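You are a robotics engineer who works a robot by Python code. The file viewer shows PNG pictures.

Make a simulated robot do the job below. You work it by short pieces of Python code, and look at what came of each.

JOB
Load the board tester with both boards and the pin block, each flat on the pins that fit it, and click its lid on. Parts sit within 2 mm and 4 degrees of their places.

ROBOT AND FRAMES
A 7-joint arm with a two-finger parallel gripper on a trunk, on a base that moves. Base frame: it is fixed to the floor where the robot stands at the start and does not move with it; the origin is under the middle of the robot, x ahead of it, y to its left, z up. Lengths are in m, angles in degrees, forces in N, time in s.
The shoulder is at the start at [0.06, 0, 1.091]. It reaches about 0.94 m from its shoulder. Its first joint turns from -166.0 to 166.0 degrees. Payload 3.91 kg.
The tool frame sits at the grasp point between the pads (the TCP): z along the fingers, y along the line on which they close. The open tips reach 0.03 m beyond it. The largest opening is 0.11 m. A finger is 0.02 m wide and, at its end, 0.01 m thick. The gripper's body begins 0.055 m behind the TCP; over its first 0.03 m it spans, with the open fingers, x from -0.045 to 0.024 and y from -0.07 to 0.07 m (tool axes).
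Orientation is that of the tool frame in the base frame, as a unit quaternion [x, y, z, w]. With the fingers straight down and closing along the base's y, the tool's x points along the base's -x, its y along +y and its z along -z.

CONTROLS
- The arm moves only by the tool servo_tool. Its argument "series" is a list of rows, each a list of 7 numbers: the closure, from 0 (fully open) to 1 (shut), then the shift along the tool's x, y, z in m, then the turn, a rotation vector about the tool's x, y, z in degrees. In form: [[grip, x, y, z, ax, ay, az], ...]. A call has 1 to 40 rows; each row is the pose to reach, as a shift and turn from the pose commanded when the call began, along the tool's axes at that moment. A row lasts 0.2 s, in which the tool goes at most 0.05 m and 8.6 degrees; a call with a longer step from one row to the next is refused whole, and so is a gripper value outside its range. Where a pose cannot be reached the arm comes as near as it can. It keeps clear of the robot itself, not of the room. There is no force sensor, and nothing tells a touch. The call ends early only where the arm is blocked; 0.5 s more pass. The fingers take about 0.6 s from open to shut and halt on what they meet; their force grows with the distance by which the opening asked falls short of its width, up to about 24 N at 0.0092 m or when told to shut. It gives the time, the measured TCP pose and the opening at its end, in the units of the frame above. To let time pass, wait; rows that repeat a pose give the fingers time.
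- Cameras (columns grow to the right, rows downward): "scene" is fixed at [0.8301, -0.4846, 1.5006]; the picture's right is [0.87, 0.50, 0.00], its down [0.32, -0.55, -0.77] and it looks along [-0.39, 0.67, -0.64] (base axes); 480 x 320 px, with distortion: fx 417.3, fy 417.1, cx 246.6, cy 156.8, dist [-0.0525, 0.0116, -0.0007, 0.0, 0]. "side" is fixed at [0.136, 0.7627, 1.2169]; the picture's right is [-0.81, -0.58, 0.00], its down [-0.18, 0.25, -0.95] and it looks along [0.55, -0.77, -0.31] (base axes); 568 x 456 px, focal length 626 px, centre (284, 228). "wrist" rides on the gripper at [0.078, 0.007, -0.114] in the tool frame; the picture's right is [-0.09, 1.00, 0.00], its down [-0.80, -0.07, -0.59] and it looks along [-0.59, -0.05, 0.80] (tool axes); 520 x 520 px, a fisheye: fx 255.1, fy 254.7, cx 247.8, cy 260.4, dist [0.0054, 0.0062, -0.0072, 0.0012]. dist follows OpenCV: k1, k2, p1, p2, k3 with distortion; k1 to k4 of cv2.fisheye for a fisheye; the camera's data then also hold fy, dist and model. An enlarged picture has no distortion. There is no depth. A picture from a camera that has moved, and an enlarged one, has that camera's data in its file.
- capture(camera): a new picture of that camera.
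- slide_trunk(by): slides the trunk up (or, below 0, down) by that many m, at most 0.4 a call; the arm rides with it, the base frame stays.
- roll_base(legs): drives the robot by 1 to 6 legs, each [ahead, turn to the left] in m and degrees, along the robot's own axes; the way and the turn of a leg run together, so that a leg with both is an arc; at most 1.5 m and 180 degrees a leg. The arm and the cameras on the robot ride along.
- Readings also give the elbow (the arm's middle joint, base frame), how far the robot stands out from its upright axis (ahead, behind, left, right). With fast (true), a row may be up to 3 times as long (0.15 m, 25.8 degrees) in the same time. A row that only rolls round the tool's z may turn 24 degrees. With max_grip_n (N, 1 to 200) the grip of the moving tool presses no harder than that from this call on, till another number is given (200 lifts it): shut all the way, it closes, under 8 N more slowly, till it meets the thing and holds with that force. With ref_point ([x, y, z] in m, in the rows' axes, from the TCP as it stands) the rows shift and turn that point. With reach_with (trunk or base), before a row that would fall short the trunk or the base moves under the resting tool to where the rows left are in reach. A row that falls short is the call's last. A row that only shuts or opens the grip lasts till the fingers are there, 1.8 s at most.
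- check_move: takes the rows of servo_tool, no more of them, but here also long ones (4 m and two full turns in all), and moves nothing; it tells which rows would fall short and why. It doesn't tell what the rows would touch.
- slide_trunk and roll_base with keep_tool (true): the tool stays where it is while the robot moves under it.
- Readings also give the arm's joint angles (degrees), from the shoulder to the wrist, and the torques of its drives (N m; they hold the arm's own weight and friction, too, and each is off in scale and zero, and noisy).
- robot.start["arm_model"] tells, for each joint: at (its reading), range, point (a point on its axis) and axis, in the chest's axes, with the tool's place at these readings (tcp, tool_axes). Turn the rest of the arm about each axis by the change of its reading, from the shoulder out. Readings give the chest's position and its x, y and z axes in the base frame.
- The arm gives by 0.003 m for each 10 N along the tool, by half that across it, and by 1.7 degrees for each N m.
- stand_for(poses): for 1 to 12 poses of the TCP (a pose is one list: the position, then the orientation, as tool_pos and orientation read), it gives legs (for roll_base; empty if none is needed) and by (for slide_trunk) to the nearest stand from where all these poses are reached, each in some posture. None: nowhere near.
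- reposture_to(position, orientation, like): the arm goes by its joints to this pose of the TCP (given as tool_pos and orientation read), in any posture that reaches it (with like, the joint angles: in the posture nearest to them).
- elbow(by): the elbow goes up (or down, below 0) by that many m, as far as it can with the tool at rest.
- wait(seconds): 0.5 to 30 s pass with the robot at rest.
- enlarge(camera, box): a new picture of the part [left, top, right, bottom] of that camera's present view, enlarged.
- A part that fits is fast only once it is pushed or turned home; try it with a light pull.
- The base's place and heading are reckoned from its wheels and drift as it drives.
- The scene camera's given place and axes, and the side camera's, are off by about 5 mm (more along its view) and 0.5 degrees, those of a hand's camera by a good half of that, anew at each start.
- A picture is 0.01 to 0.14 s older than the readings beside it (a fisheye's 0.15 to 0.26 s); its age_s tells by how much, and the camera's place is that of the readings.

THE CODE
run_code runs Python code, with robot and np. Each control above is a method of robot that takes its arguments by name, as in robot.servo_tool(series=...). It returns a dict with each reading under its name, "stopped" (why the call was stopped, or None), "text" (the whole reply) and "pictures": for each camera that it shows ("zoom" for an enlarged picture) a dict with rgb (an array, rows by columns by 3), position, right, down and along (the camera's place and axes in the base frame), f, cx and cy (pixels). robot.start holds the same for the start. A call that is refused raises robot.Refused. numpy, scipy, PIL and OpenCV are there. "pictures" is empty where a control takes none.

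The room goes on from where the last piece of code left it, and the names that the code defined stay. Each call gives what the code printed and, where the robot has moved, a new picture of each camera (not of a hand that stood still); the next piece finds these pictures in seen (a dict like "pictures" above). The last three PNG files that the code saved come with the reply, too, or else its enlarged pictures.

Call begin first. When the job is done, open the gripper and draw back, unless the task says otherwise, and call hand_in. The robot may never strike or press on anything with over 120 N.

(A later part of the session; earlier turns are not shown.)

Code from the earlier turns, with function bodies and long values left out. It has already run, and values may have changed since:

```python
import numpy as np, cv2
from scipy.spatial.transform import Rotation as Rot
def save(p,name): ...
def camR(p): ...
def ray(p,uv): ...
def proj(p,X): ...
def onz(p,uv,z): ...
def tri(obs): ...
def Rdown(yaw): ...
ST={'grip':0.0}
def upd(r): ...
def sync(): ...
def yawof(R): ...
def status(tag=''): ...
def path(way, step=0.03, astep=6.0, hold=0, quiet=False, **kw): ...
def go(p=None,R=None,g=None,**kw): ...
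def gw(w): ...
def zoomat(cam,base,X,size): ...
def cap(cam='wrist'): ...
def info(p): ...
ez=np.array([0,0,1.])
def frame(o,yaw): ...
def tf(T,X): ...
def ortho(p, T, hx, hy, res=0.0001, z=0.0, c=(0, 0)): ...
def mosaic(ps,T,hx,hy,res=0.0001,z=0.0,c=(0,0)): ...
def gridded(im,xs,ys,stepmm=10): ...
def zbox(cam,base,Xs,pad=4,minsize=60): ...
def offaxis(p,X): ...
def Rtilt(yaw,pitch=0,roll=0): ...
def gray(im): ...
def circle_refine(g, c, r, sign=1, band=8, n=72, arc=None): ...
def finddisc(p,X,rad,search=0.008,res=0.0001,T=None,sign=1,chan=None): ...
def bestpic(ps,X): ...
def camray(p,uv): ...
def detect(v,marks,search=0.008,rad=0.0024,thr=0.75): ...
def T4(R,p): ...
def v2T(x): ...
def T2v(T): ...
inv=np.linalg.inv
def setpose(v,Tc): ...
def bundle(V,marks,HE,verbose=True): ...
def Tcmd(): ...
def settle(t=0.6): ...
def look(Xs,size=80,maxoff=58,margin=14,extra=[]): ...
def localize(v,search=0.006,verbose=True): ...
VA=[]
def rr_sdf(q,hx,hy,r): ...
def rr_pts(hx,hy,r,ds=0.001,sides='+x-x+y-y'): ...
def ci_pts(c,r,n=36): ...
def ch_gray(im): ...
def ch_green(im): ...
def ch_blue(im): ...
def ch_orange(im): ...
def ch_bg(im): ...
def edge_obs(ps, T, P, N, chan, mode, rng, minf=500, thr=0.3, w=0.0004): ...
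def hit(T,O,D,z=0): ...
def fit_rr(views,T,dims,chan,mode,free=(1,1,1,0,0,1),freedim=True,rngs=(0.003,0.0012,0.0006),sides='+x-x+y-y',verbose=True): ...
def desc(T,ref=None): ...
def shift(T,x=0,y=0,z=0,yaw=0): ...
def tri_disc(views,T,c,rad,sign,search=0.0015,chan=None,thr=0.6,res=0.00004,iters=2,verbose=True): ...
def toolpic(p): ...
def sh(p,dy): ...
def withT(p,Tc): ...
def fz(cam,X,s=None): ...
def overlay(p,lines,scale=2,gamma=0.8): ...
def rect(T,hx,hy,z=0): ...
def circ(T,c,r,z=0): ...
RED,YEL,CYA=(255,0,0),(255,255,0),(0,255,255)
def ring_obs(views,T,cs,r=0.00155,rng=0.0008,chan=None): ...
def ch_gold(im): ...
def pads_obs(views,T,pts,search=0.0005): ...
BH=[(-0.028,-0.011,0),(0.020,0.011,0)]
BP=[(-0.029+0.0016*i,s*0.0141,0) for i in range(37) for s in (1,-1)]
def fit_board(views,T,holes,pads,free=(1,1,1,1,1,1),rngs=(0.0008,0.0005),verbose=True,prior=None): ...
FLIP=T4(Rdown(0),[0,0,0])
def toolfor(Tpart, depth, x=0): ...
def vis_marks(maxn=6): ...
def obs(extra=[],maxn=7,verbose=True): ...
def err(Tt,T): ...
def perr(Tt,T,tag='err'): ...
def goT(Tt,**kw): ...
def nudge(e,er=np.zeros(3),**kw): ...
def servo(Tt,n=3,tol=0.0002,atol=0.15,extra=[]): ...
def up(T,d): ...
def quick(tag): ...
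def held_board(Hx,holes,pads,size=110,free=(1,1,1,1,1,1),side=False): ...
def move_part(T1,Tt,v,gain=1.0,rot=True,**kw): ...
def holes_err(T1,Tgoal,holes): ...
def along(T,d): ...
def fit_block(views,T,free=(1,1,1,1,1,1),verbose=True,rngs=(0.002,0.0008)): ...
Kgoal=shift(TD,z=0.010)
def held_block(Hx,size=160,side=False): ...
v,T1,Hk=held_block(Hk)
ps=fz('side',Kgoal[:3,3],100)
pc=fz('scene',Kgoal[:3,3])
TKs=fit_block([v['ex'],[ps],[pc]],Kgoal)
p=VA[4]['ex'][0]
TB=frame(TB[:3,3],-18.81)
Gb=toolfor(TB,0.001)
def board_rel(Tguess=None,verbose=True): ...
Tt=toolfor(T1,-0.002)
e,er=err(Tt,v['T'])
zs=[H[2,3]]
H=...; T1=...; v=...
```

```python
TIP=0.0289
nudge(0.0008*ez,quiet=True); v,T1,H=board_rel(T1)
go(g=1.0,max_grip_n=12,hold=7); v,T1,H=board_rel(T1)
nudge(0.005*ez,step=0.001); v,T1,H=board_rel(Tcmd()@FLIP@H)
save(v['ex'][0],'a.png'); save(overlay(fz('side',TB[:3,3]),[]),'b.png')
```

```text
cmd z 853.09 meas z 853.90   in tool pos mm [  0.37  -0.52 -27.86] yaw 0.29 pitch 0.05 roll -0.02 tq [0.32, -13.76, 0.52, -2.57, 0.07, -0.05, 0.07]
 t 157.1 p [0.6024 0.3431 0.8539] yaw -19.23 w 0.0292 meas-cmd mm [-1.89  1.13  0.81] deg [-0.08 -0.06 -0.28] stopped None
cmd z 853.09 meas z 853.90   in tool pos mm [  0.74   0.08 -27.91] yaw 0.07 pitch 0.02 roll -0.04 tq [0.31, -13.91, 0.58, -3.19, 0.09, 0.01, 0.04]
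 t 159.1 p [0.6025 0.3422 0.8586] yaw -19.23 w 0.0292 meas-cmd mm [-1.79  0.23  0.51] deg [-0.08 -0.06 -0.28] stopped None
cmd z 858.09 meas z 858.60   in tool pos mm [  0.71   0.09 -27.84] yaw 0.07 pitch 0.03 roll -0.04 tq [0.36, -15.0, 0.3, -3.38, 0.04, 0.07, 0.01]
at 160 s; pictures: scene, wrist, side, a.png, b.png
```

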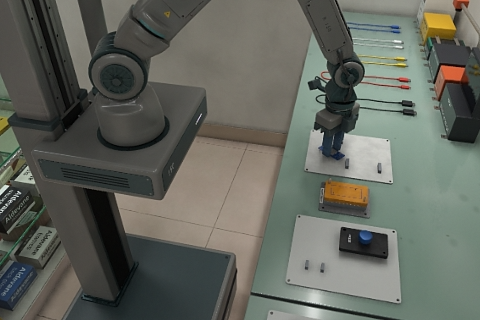

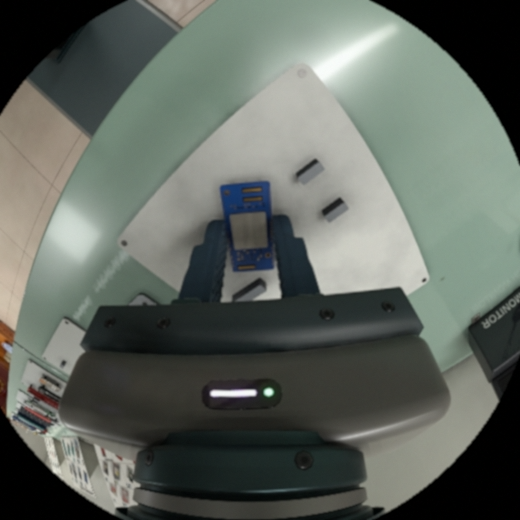

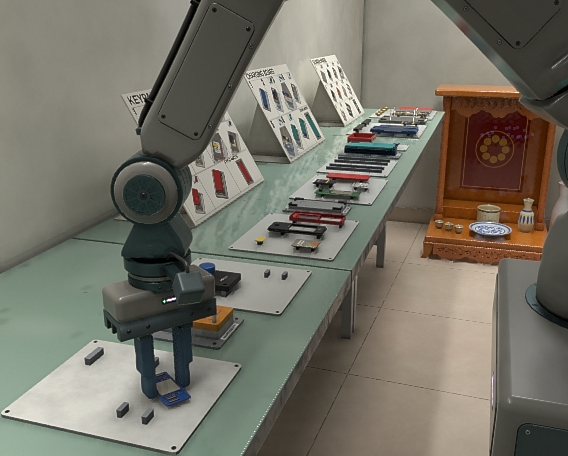

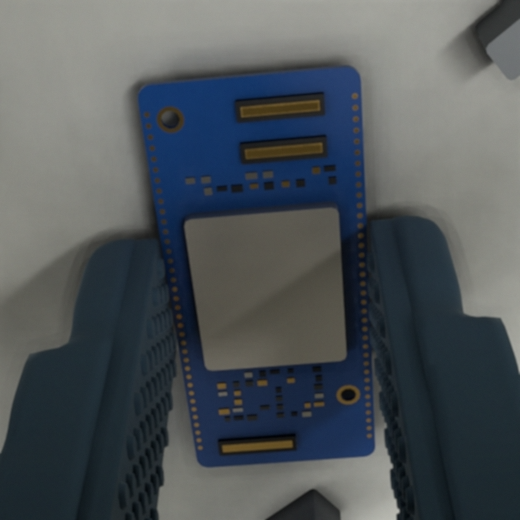

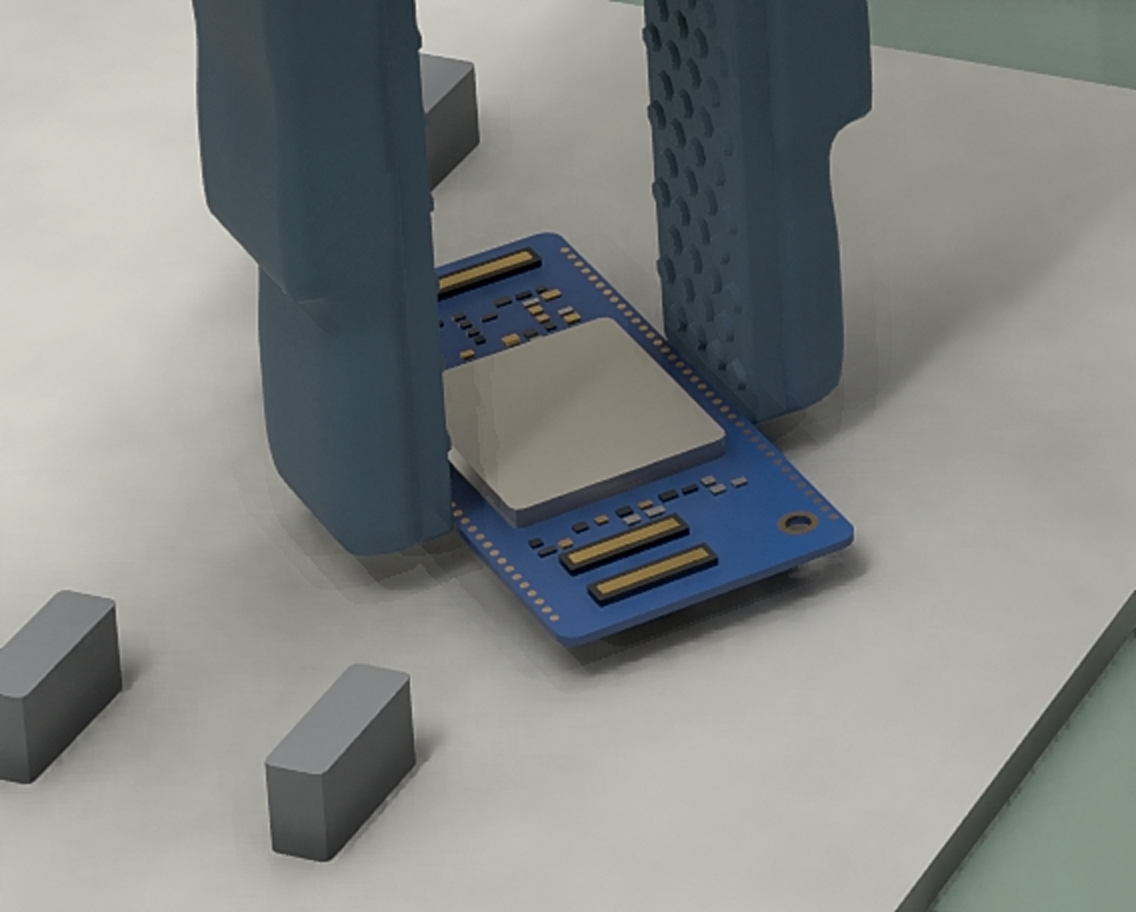

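```python
Hb=FLIP@H
Bgoal=shift(frame(TKs[:3,3],17.64),z=0.001)
path([(ST['cp']+0.010*ez,None,None)],step=0.003,quiet=True)
go(np.r_[ST['cp'][:2],0.905],step=0.007)
v,T1,Hb=held_board(Hb,BH,BP,size=120)
goT(up(Bgoal,0.029)@inv(Hb),step=0.01,astep=3)
v,T1,Hb=held_board(Hb,BH,BP,size=120); print(desc(T1,Bgoal)); holes_err(T1,Bgoal,BH)
save(v['ex'][0],'a.png'); save(overlay(fz('side',T1[:3,3]-0.012*ez),[]),'b.png')
```

```text
t 162.5 p [0.6025 0.3431 0.9061] yaw -19.23 w 0.0292 meas-cmd mm [-1.79  1.13  1.1 ] deg [-0.08 -0.06 -0.28] stopped None
loc ['t1', 'a1', 'a3'] rms mrad 0.24 true-cmd mm [-1.15  1.4   0.38] deg [-0.06 -0.12 -0.08]
rings [36, 36] pads 58 med res 0.009 ring r 1.49 pad y bias [-0.0, -0.0] x -0.01 pos mm [602.73 343.5  877.94] yaw -19.03 pitch -0.11 roll -0.03
  in tool pos mm [  0.73   0.07 -27.93] yaw 0.07 pitch 0.02 roll -0.01
 t 166.8 p [0.6879 0.2012 0.9039] yaw 17.49 w 0.0292 meas-cmd mm [-2.26 -2.62 -0.68] deg [ 0.11  0.11 -0.15] stopped None
loc ['t1', 't4', 'a1', 'a4', 'b1'] rms mrad 0.05 true-cmd mm [-0.79 -1.66 -1.07] deg [-0.06  0.17 -0.16]
rings [36, 36] pads 74 med res 0.021 ring r 1.47 pad y bias [0.0, -0.01] x -0.02 pos mm [688.81 202.77 876.02] yaw 17.49 pitch 0.13 roll 0.06
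  in tool pos mm [  0.75   0.07 -27.98] yaw 0.08 pitch -0.03 roll 0.05
pos mm [-1.31 -1.34 27.88] yaw -0.15 pitch 0.13 roll 0.06
   hole [-28. -11.] off mm [-1.34 -1.27 27.93]
   hole [20. 11.] off mm [-1.29 -1.39 27.84]
at 167 s; pictures: scene, wrist, side, a.png, b.png
```

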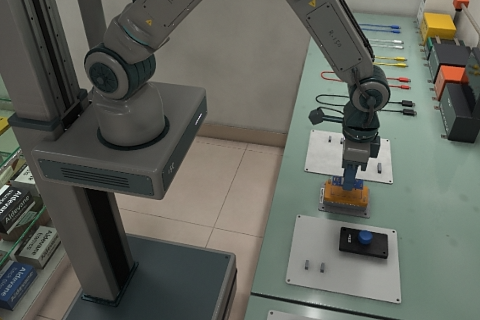

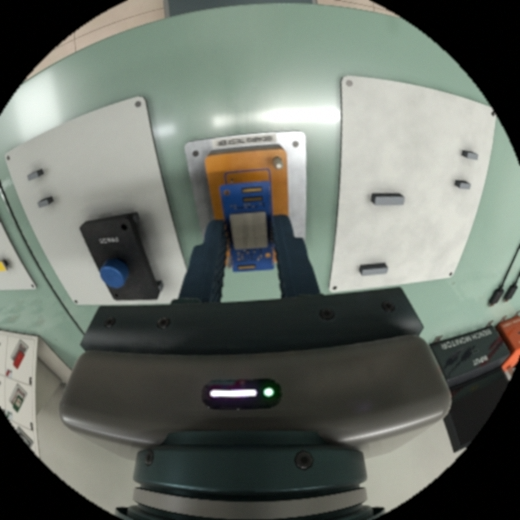

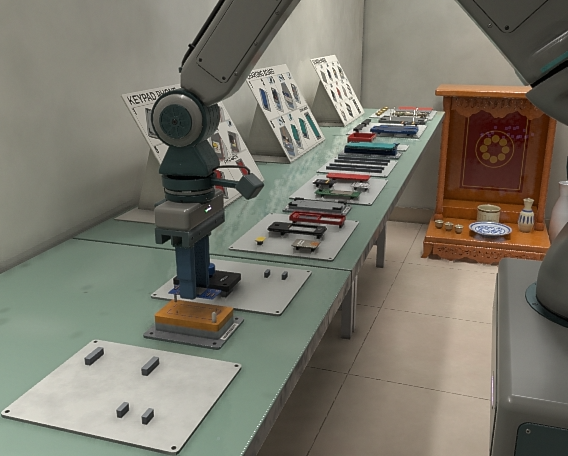

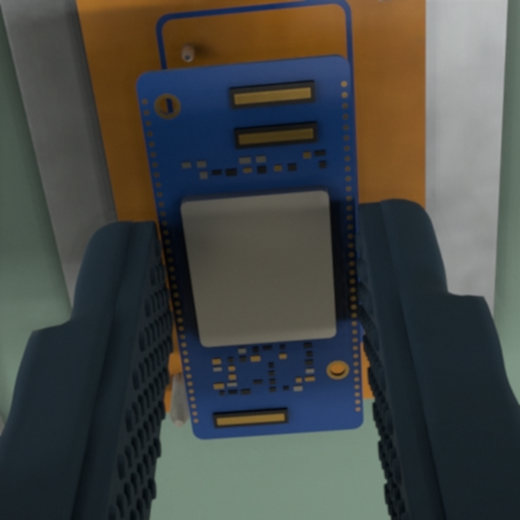

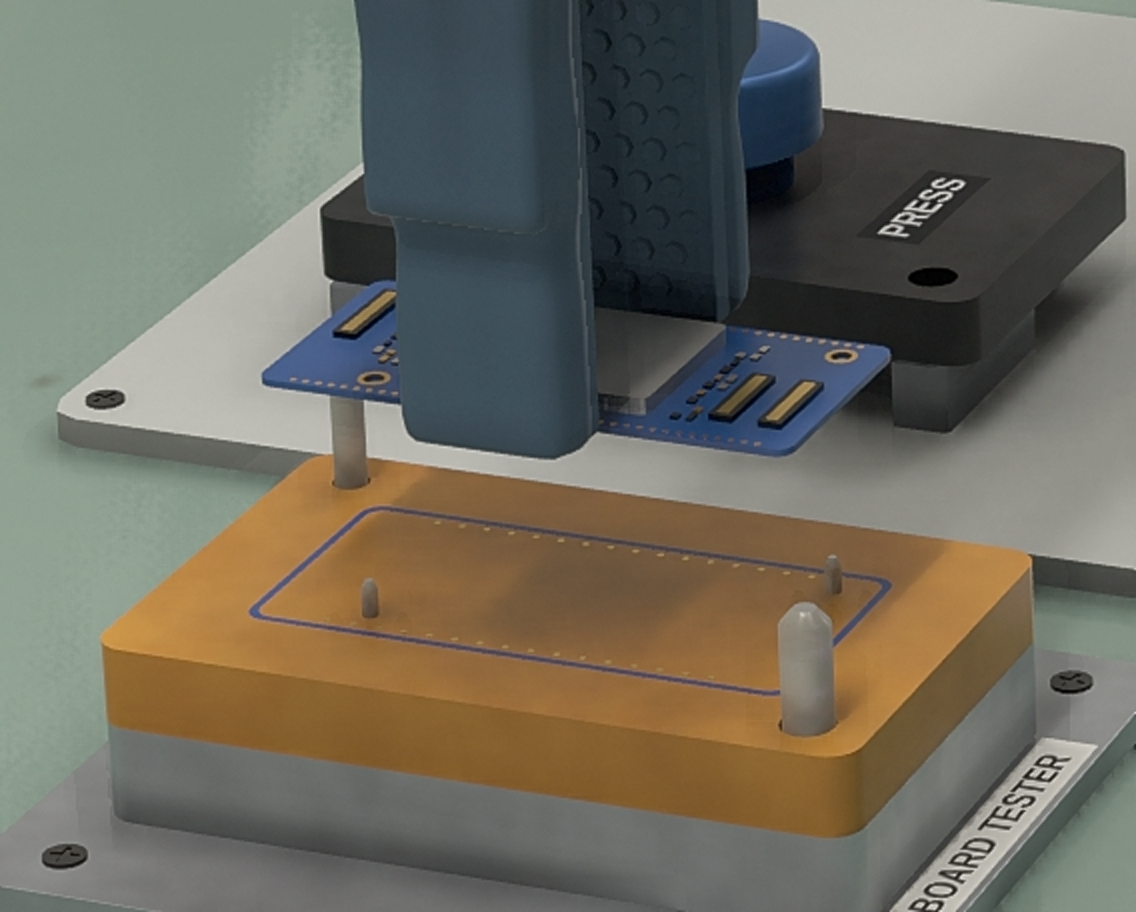

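```python
move_part(T1,up(Bgoal,0.018),v,rot=False,step=0.002,quiet=True)
v,T1,Hb=held_board(Hb,BH,BP,size=120); print(desc(T1,Bgoal)); holes_err(T1,Bgoal,BH)
for h in (0.011,0.0065):
    move_part(T1,up(Bgoal,h),v,rot=False,step=0.0015,quiet=True)
    v,T1,Hb=held_board(Hb,BH,BP,size=120); print(desc(T1,Bgoal)); holes_err(T1,Bgoal,BH)
ps=fz('side',T1[:3,3]); pc=fz('scene',T1[:3,3])
L=[(circ(T1,h,0.0019),RED) for h in BH]+[(tf(TKs,[[h[0],h[1],0],[h[0],h[1],0.0046]]),CYA) for h in BH]
save(overlay(v['ex'][0],L),'a.png'); save(overlay(ps,L),'b.png')
```

```text
loc ['t1', 't4', 'a1', 'b1'] rms mrad 0.16 true-cmd mm [-0.91 -0.22  0.13] deg [ 0.09  0.07 -0.16]
rings [36, 36] pads 74 med res 0.015 ring r 1.49 pad y bias [0.01, -0.0] x -0.0 pos mm [689.59 205.96 867.32] yaw 17.48 pitch 0.04 roll 0.09
  in tool pos mm [  0.77   0.07 -28.01] yaw 0.07 pitch 0.02 roll -0.03
pos mm [ 0.4   1.46 19.18] yaw -0.16 pitch 0.04 roll 0.09
   hole [-28. -11.] off mm [ 0.37  1.54 19.18]
   hole [20. 11.] off mm [ 0.43  1.4  19.18]
loc ['t1', 't4', 'a1', 'b1'] rms mrad 0.08 true-cmd mm [-0.34  0.92  0.21] deg [ 0.02  0.03 -0.17]
rings [36, 36] pads 74 med res 0.012 ring r 1.48 pad y bias [0.0, 0.0] x -0.01 pos mm [690.22 205.54 859.27] yaw 17.47 pitch 0.03 roll 0.04
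  in tool pos mm [  0.74   0.07 -27.95] yaw 0.07 pitch 0.03 roll -0.00
pos mm [ 0.87  0.87 11.13] yaw -0.17 pitch 0.03 roll 0.04
   hole [-28. -11.] off mm [ 0.83  0.95 11.14]
   hole [20. 11.] off mm [ 0.9   0.81 11.13]
loc ['t1', 't4', 'a1', 'b1'] rms mrad 0.04 true-cmd mm [-0.56  0.22 -0.26] deg [-0.02  0.13 -0.17]
rings [36, 36] pads 74 med res 0.011 ring r 1.50 pad y bias [0.0, -0.0] x -0.01 pos mm [689.39 203.74 854.17] yaw 17.47 pitch 0.12 roll 0.03
  in tool pos mm [  0.73   0.07 -27.95] yaw 0.06 pitch 0.01 roll -0.01
pos mm [-0.48 -0.6   6.03] yaw -0.17 pitch 0.12 roll 0.03
   hole [-28. -11.] off mm [-0.51 -0.51  6.09]
   hole [20. 11.] off mm [-0.44 -0.66  6.  ]
at 174 s; pictures: scene, wrist, side, a.png, b.png
```

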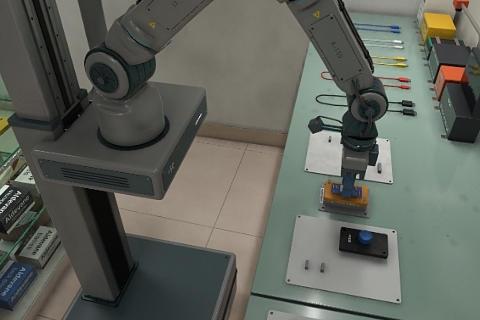

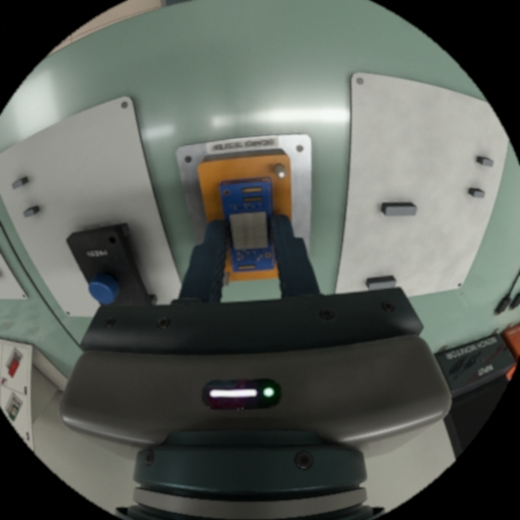

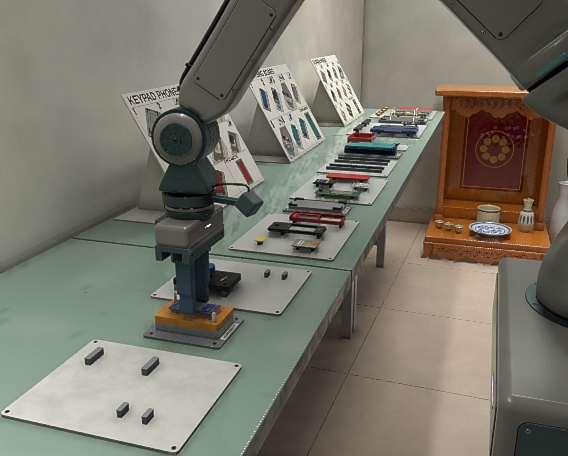

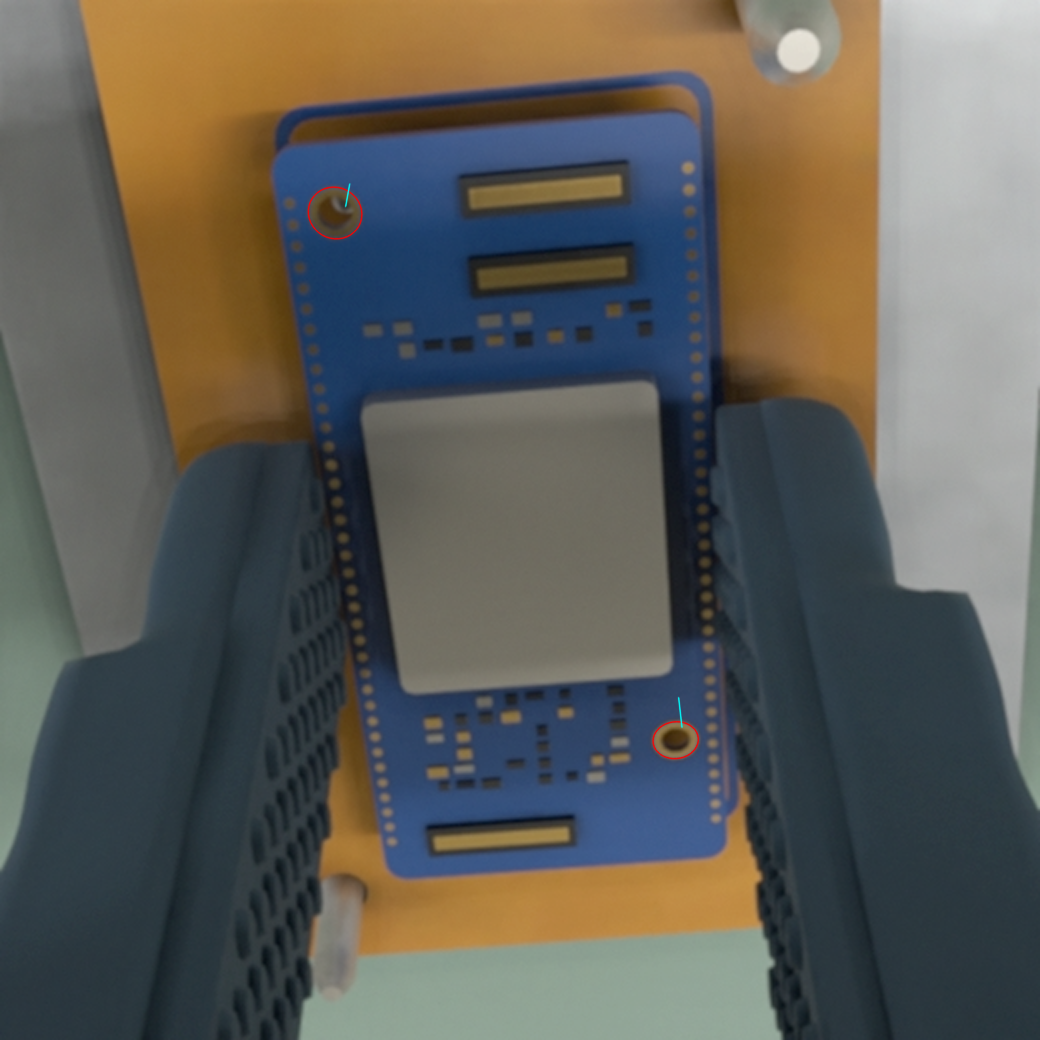

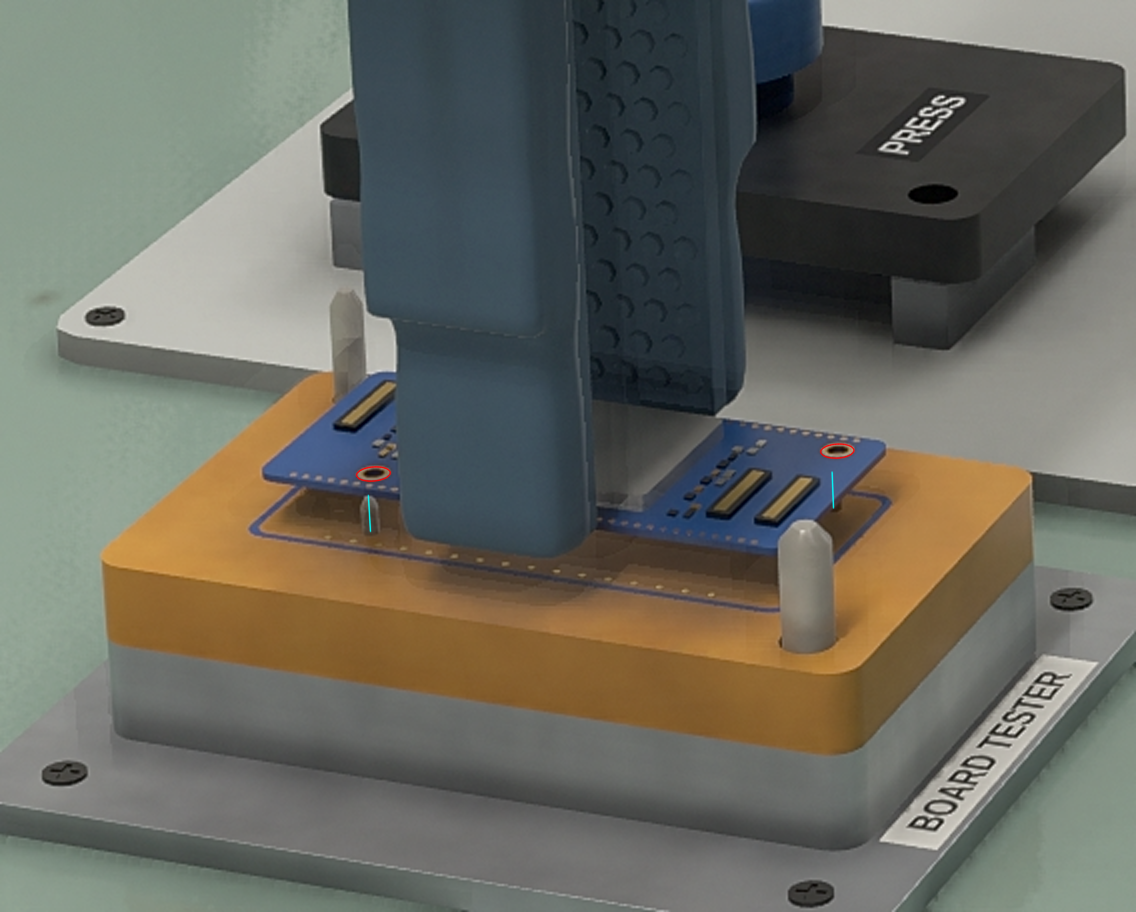

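```python
def lat_corr(T1,goal,gain):
    d=goal[:3,3]-T1[:3,3]; d[2]=0; return d*gain
for i in range(6):
    d=(inv(Bgoal)@T1)[:3,3]
    if np.hypot(d[0],d[1])<0.0003: break
    dz=0 if 0.0052<d[2]<0.007 else (0.006-d[2])*0.6
    nudge(lat_corr(T1,Bgoal,0.5)+dz*ez,quiet=True,hold=1)
    v,T1,Hb=held_board(Hb,BH,BP,size=120); print(desc(T1,Bgoal))
holes_err(T1,Bgoal,BH)
save(v['ex'][0],'a.png')
```

```text
loc ['t1', 't4', 'a1', 'b1'] rms mrad 0.08 true-cmd mm [-0.69 -0.21 -0.23] deg [ 0.03  0.12 -0.17]
rings [36, 36] pads 74 med res 0.010 ring r 1.50 pad y bias [0.0, -0.01] x -0.01 pos mm [689.39 203.68 854.22] yaw 17.46 pitch 0.12 roll 0.06
  in tool pos mm [  0.72   0.07 -27.93] yaw 0.06 pitch 0.04 roll -0.02
pos mm [-0.49 -0.65  6.09] yaw -0.18 pitch 0.12 roll 0.06
loc ['t1', 't4', 'a1', 'b1'] rms mrad 0.10 true-cmd mm [ 0.09  0.06 -0.29] deg [ 0.03  0.05 -0.17]
rings [36, 36] pads 74 med res 0.012 ring r 1.50 pad y bias [0.01, -0.0] x -0.01 pos mm [690.33 204.34 854.17] yaw 17.47 pitch 0.05 roll 0.05
  in tool pos mm [  0.72   0.07 -27.93] yaw 0.06 pitch 0.03 roll -0.01
pos mm [ 0.61 -0.31  6.03] yaw -0.17 pitch 0.05 roll 0.05
loc ['t1', 't4', 'a1', 'b1'] rms mrad 0.06 true-cmd mm [-0.46 -0.48 -0.44] deg [ 0.    0.1  -0.17]
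rings [36, 36] pads 74 med res 0.010 ring r 1.50 pad y bias [0.01, -0.0] x -0.01 pos mm [689.42 203.84 854.01] yaw 17.46 pitch 0.10 roll 0.04
  in tool pos mm [  0.72   0.07 -27.93] yaw 0.06 pitch 0.03 roll -0.01
pos mm [-0.41 -0.51  5.87] yaw -0.18 pitch 0.10 roll 0.04
loc ['t1', 't4', 'a1', 'b1'] rms mrad 0.10 true-cmd mm [-0.52 -0.66 -0.5 ] deg [-0.04  0.11 -0.16]
rings [36, 36] pads 74 med res 0.009 ring r 1.49 pad y bias [0.0, -0.0] x -0.0 pos mm [689.47 203.94 853.96] yaw 17.47 pitch 0.14 roll -0.02
  in tool pos mm [  0.72   0.07 -27.93] yaw 0.06 pitch 0.04 roll -0.02
pos mm [-0.33 -0.43  5.82] yaw -0.17 pitch 0.14 roll -0.02
loc ['t1', 't4', 'a1', 'b1'] rms mrad 0.12 true-cmd mm [-0.55 -0.93 -0.6 ] deg [-0.05  0.17 -0.16]
rings [36, 36] pads 74 med res 0.010 ring r 1.50 pad y bias [0.01, -0.0] x -0.0 pos mm [689.51 203.93 853.85] yaw 17.47 pitch 0.19 roll 0.00
  in tool pos mm [  0.72   0.07 -27.94] yaw 0.06 pitch 0.03 roll -0.01
pos mm [-0.3  -0.45  5.71] yaw -0.17 pitch 0.19 roll 0.00
loc ['t1', 't4', 'a1', 'b1'] rms mrad 0.06 true-cmd mm [-1.09 -0.22  0.25] deg [-0.02  0.21 -0.14]
rings [36, 36] pads 74 med res 0.012 ring r 1.50 pad y bias [0.0, -0.0] x -0.0 pos mm [689.02 204.91 854.71] yaw 17.49 pitch 0.22 roll 0.05
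  in tool pos mm [  0.72   0.07 -27.92] yaw 0.07 pitch 0.03 roll -0.00
pos mm [-0.47  0.63  6.57] yaw -0.15 pitch 0.22 roll 0.05
   hole [-28. -11.] off mm [-0.49  0.7   6.66]
   hole [20. 11.] off mm [-0.44  0.58  6.5 ]
at 180 s; pictures: scene, wrist, side, a.png
```

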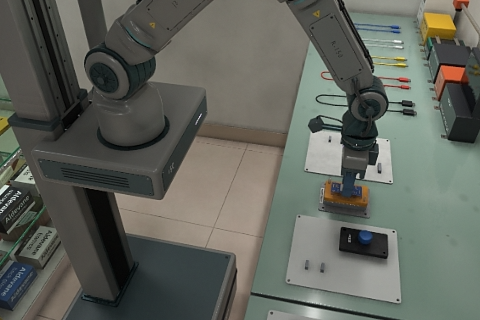

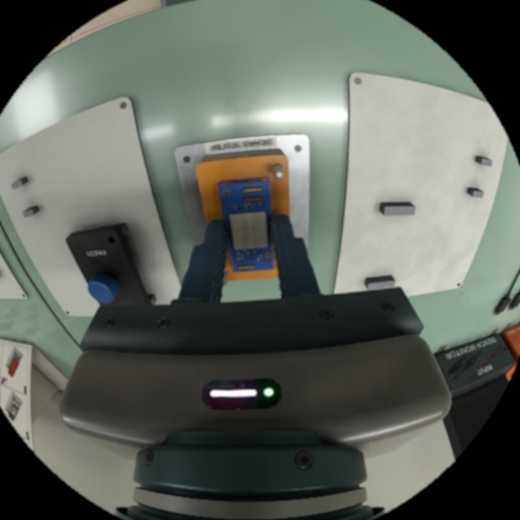

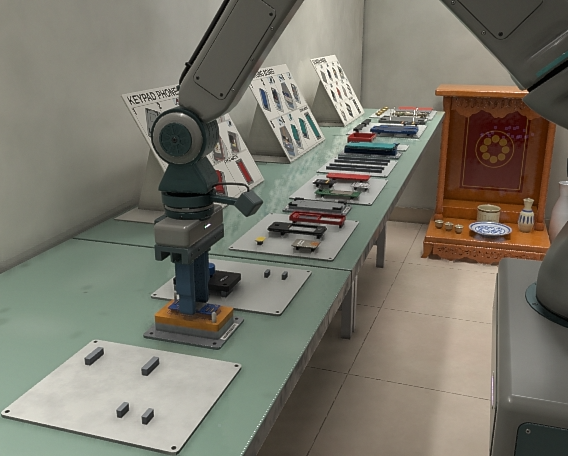

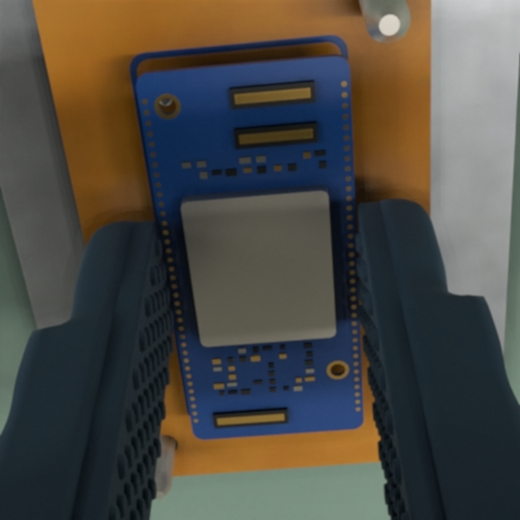

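```python
def wrist_nudge(e,L=0.233,**kw):
    r=-np.cross(ez,e)/L; W=ST['cp']-0.205*ST['cR'][:,2]; Rr=Rot.from_rotvec(r).as_matrix()
    return go(W+Rr@(ST['cp']-W),Rr@ST['cR'],**kw)
for i in range(6):
    d=(inv(Bgoal)@T1)[:3,3]
    if np.hypot(d[0],d[1])<0.00028: break
    wrist_nudge(lat_corr(T1,Bgoal,0.7),quiet=True,hold=1)
    v,T1,Hb=held_board(Hb,BH,BP,size=120); print(desc(T1,Bgoal))
holes_err(T1,Bgoal,BH)
save(v['ex'][0],'a.png')
```

```text
loc ['t1', 't4', 'a1', 'b1'] rms mrad 0.07 true-cmd mm [-0.17 -0.33  0.36] deg [ 0.09  0.15 -0.16]
rings [36, 36] pads 74 med res 0.010 ring r 1.50 pad y bias [0.0, -0.0] x -0.01 pos mm [690.43 204.53 854.79] yaw 17.48 pitch 0.03 roll 0.03
  in tool pos mm [  0.74   0.07 -27.95] yaw 0.07 pitch 0.02 roll 0.00
pos mm [ 0.76 -0.15  6.65] yaw -0.16 pitch 0.03 roll 0.03
loc ['t1', 't4', 'a1', 'b1'] rms mrad 0.12 true-cmd mm [-0.42 -0.49 -0.19] deg [ 0.04  0.14 -0.16]
rings [36, 36] pads 74 med res 0.011 ring r 1.50 pad y bias [0.0, -0.0] x -0.0 pos mm [689.64 204.29 854.24] yaw 17.48 pitch 0.17 roll 0.01
  in tool pos mm [  0.73   0.07 -27.95] yaw 0.07 pitch 0.01 roll -0.00
pos mm [-0.07 -0.15  6.1 ] yaw -0.16 pitch 0.17 roll 0.01
   hole [-28. -11.] off mm [-0.1  -0.07  6.18]
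   hole [20. 11.] off mm [-0.04 -0.21  6.05]
at 182 s; pictures: scene, wrist, side, a.png
```

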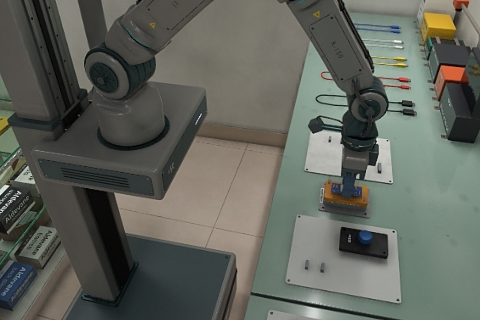

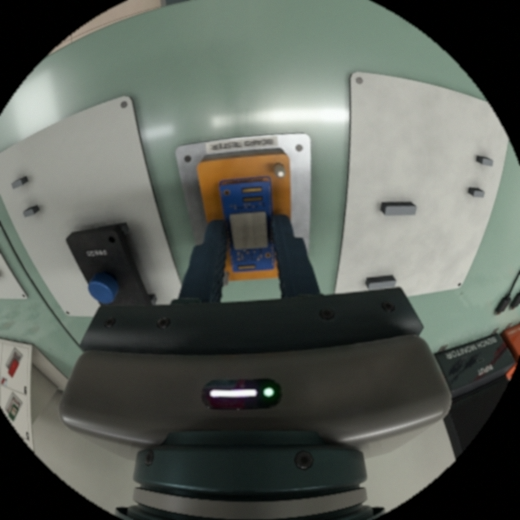

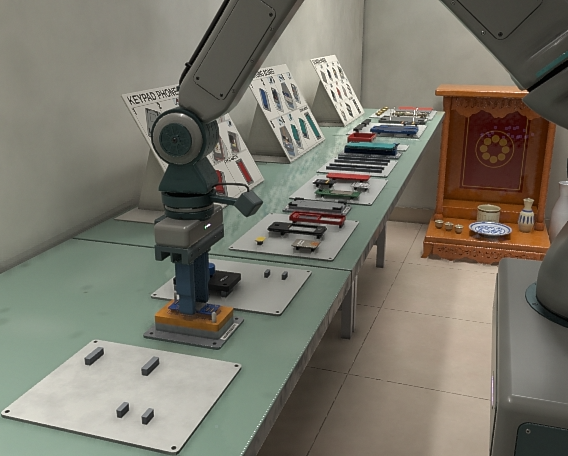

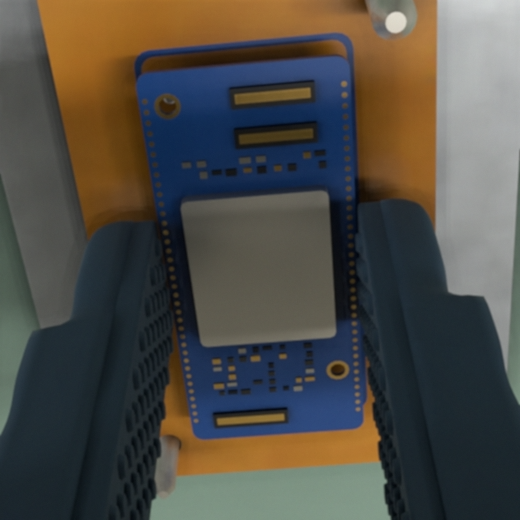

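```python
H0=Hb.copy()
for i in range(8):
    d=(inv(Bgoal)@T1)[:3,3]
    if d[2]<0.0005: break
    if d[2]>0.0040 and np.hypot(d[0],d[1])>0.0005: print('drift'); break
    nudge(-min(0.0012,d[2]+0.0002)*ez,quiet=True)
    v,T1,Hb=held_board(Hb,BH,BP,size=120); print(desc(T1,Bgoal))
    dv=T2v(inv(H0)@Hb)
    if np.degrees(np.linalg.norm(dv[3:]))>1.0 or np.linalg.norm(dv[:3])>0.0006: print('shifted in hand'); break
save(overlay(v['ex'][0],[]),'a.png'); save(overlay(fz('side',T1[:3,3]),[]),'b.png')
```

```text
loc ['t1', 't4', 'a1', 'b1'] rms mrad 0.14 true-cmd mm [-0.37 -0.5  -0.03] deg [ 0.12  0.08 -0.16]
rings [36, 36] pads 74 med res 0.010 ring r 1.50 pad y bias [0.0, -0.0] x -0.0 pos mm [689.71 204.31 853.23] yaw 17.47 pitch 0.10 roll 0.05
  in tool pos mm [  0.72   0.07 -27.93] yaw 0.06 pitch 0.03 roll -0.02
pos mm [ 0.01 -0.14  5.09] yaw -0.17 pitch 0.10 roll 0.05
loc ['t1', 't4', 'a1', 'b1'] rms mrad 0.14 true-cmd mm [-0.88  0.41  0.1 ] deg [ 0.13  0.09 -0.16]
rings [36, 36] pads 74 med res 0.013 ring r 1.50 pad y bias [0.01, 0.0] x -0.0 pos mm [689.19 205.22 852.31] yaw 17.47 pitch 0.05 roll 0.14
  in tool pos mm [  0.71   0.07 -27.77] yaw 0.06 pitch -0.03 roll 0.07
pos mm [-0.21  0.88  4.17] yaw -0.17 pitch 0.05 roll 0.14
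drift
at 184 s; pictures: scene, wrist, side, a.png, b.png
```

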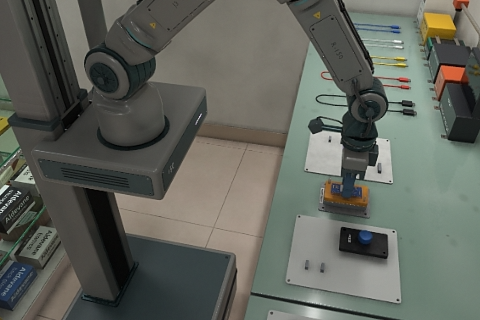

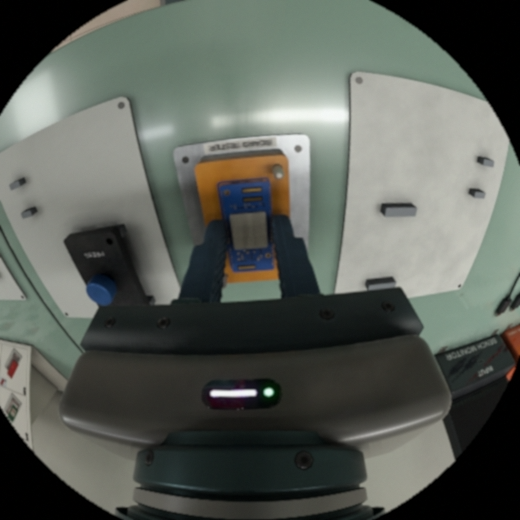

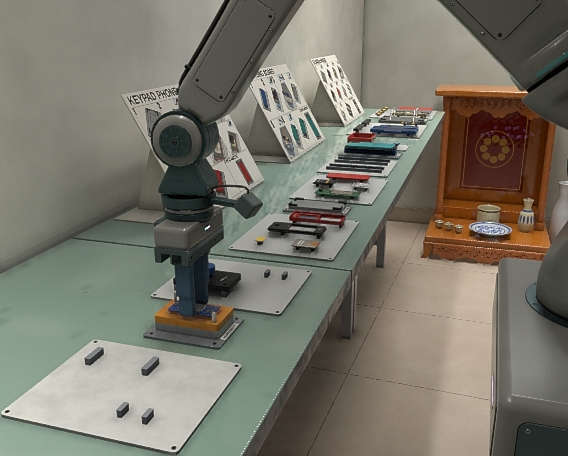

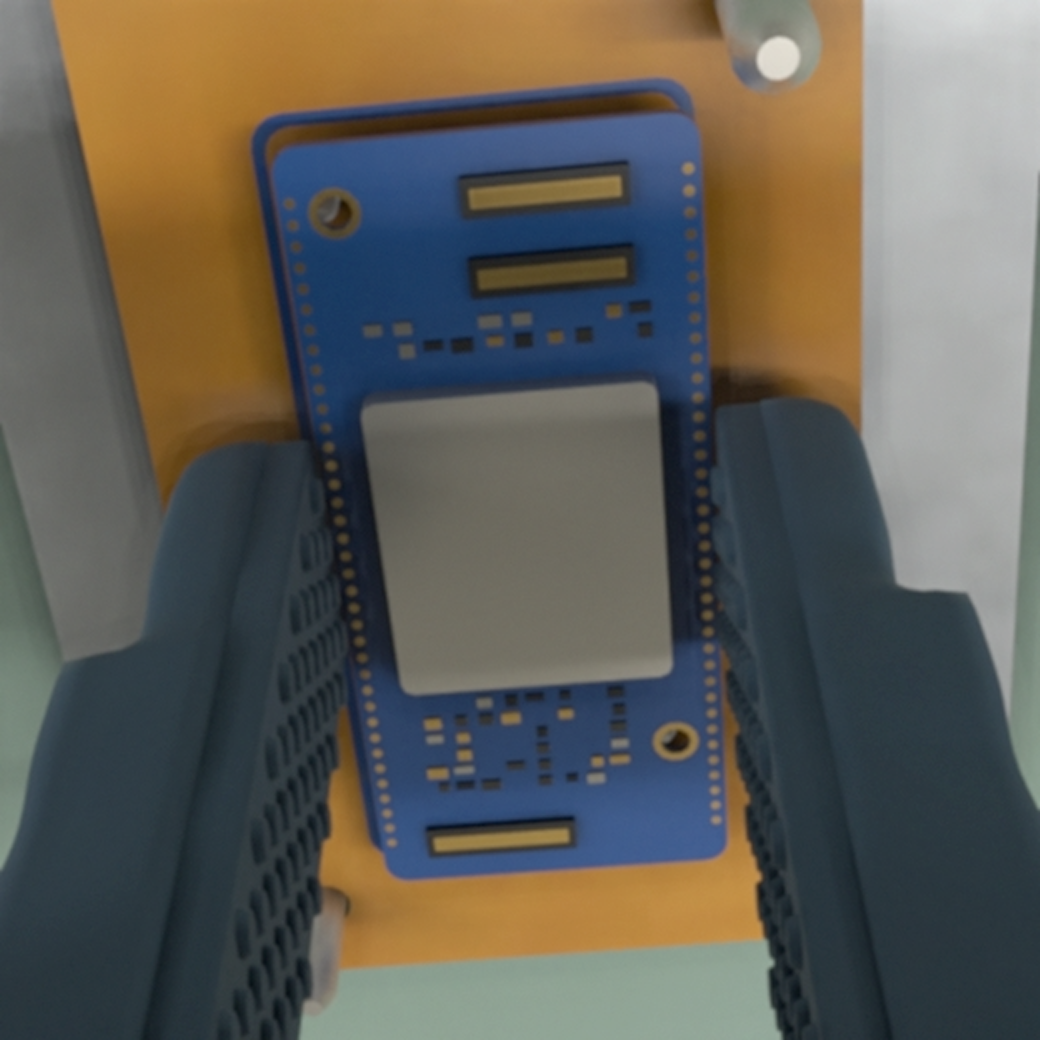

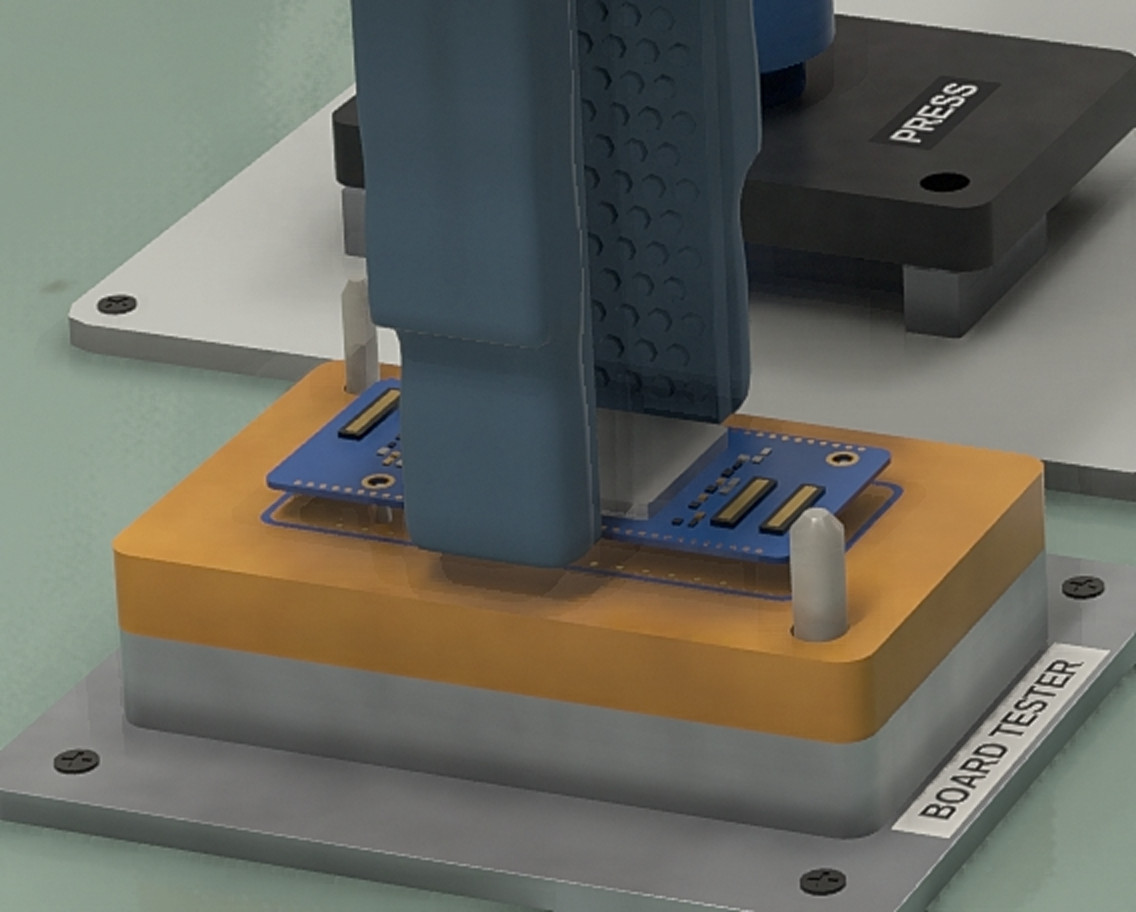

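```python
for i in range(4):
    d=(inv(Bgoal)@T1)[:3,3]
    if np.hypot(d[0],d[1])<0.0004: break
    nudge(lat_corr(T1,Bgoal,0.5),quiet=True,hold=1)
    v,T1,Hb=held_board(Hb,BH,BP,size=120); print(desc(T1,Bgoal))
holes_err(T1,Bgoal,BH)
save(overlay(v['ex'][0],[]),'a.png')
```

```text
loc ['t1', 't4', 'a1', 'b1'] rms mrad 0.06 true-cmd mm [0.37 0.49 0.  ] deg [ 0.13  0.12 -0.16]
rings [36, 36] pads 74 med res 0.009 ring r 1.50 pad y bias [0.01, -0.0] x -0.0 pos mm [690.65 204.92 852.26] yaw 17.49 pitch 0.13 roll 0.26
  in tool pos mm [  0.71   0.07 -27.73] yaw 0.07 pitch 0.03 roll 0.17
pos mm [1.09 0.15 4.12] yaw -0.15 pitch 0.13 roll 0.26
loc ['t1', 't4', 'a1', 'b1'] rms mrad 0.13 true-cmd mm [0.02 0.29 0.  ] deg [ 0.15  0.06 -0.16]
rings [36, 36] pads 74 med res 0.011 ring r 1.50 pad y bias [0.0, -0.0] x -0.0 pos mm [689.83 204.49 852.26] yaw 17.48 pitch 0.06 roll 0.27
  in tool pos mm [  0.71   0.07 -27.72] yaw 0.07 pitch 0.01 roll 0.18
pos mm [ 0.18 -0.01  4.12] yaw -0.16 pitch 0.06 roll 0.27
   hole [-28. -11.] off mm [0.15 0.06 4.1 ]
   hole [20. 11.] off mm [ 0.21 -0.07  4.16]
at 187 s; pictures: scene, wrist, side, a.png
```

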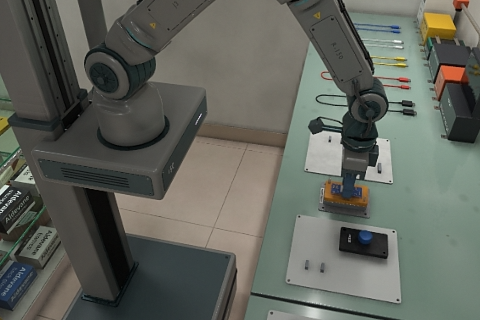

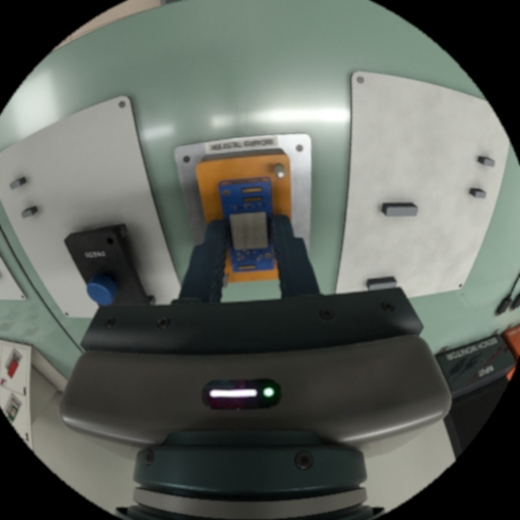

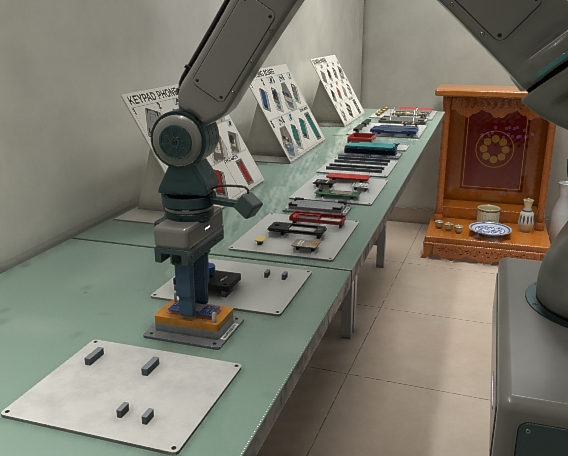

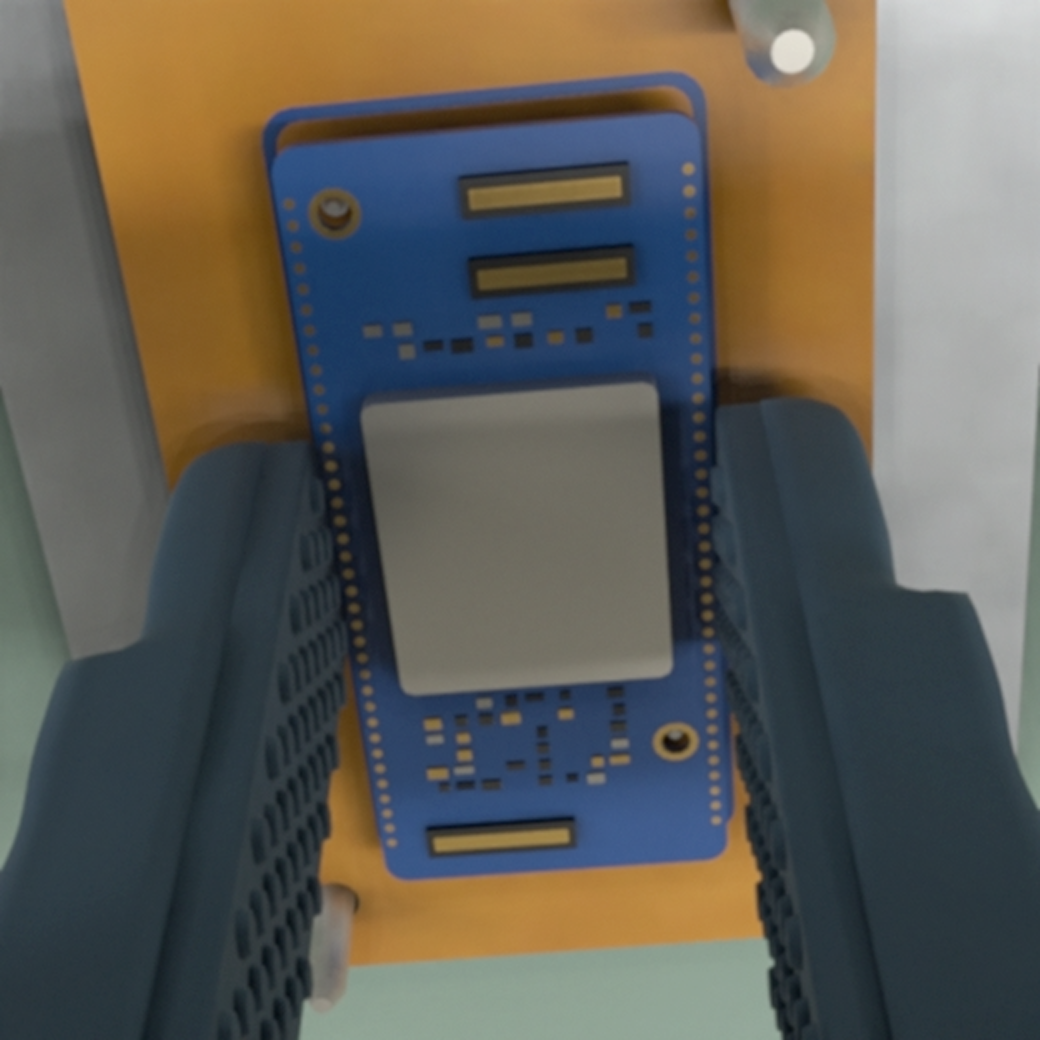

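```python
H0=Hb.copy()
for i in range(5):
    d=(inv(Bgoal)@T1)[:3,3]
    if d[2]<0.0005: break
    nudge(-min(0.0013,d[2])*ez,quiet=True)
    v,T1,Hb=held_board(Hb,BH,BP,size=120); print(desc(T1,Bgoal))
    dv=T2v(inv(H0)@Hb)
    if np.degrees(np.linalg.norm(dv[3:]))>1.2 or np.linalg.norm(dv[:3])>0.0007: print('shifted in hand'); break
save(overlay(v['ex'][0],[]),'a.png'); save(overlay(fz('side',T1[:3,3]),[]),'b.png')
```

```text
loc ['t1', 't4', 'a1', 'b1'] rms mrad 0.14 true-cmd mm [0.11 0.4  0.11] deg [ 0.14  0.07 -0.16]
rings [36, 36] pads 74 med res 0.011 ring r 1.50 pad y bias [0.01, 0.0] x 0.01 pos mm [689.92 204.59 851.07] yaw 17.47 pitch 0.08 roll 0.23
  in tool pos mm [  0.71   0.07 -27.72] yaw 0.06 pitch 0.03 roll 0.15
pos mm [0.29 0.06 2.93] yaw -0.17 pitch 0.08 roll 0.23
loc ['t1', 't4', 'a1', 'b1'] rms mrad 0.03 true-cmd mm [ 0.05  0.13 -0.18] deg [ 0.1   0.11 -0.16]
rings [36, 36] pads 74 med res 0.017 ring r 1.51 pad y bias [0.01, 0.01] x 0.0 pos mm [689.83 204.3  849.58] yaw 17.53 pitch -0.02 roll 0.29
  in tool pos mm [  0.7    0.06 -27.63] yaw 0.12 pitch -0.12 roll 0.23
pos mm [ 0.12 -0.2   1.44] yaw -0.11 pitch -0.02 roll 0.29
loc ['t1', 't4', 'a1', 'b1'] rms mrad 0.08 true-cmd mm [-0.74 -0.3   0.  ] deg [ 0.12  0.12 -0.16]
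rings [36, 31] pads 74 med res 0.016 ring r 1.51 pad y bias [0.0, -0.0] x -0.0 pos mm [689.19 203.93 848.43] yaw 17.52 pitch 0.30 roll 0.20
  in tool pos mm [  0.86   0.07 -27.65] yaw 0.11 pitch 0.19 roll 0.12
pos mm [-0.6  -0.35  0.29] yaw -0.12 pitch 0.30 roll 0.20
at 190 s; pictures: scene, wrist, side, a.png, b.png
```

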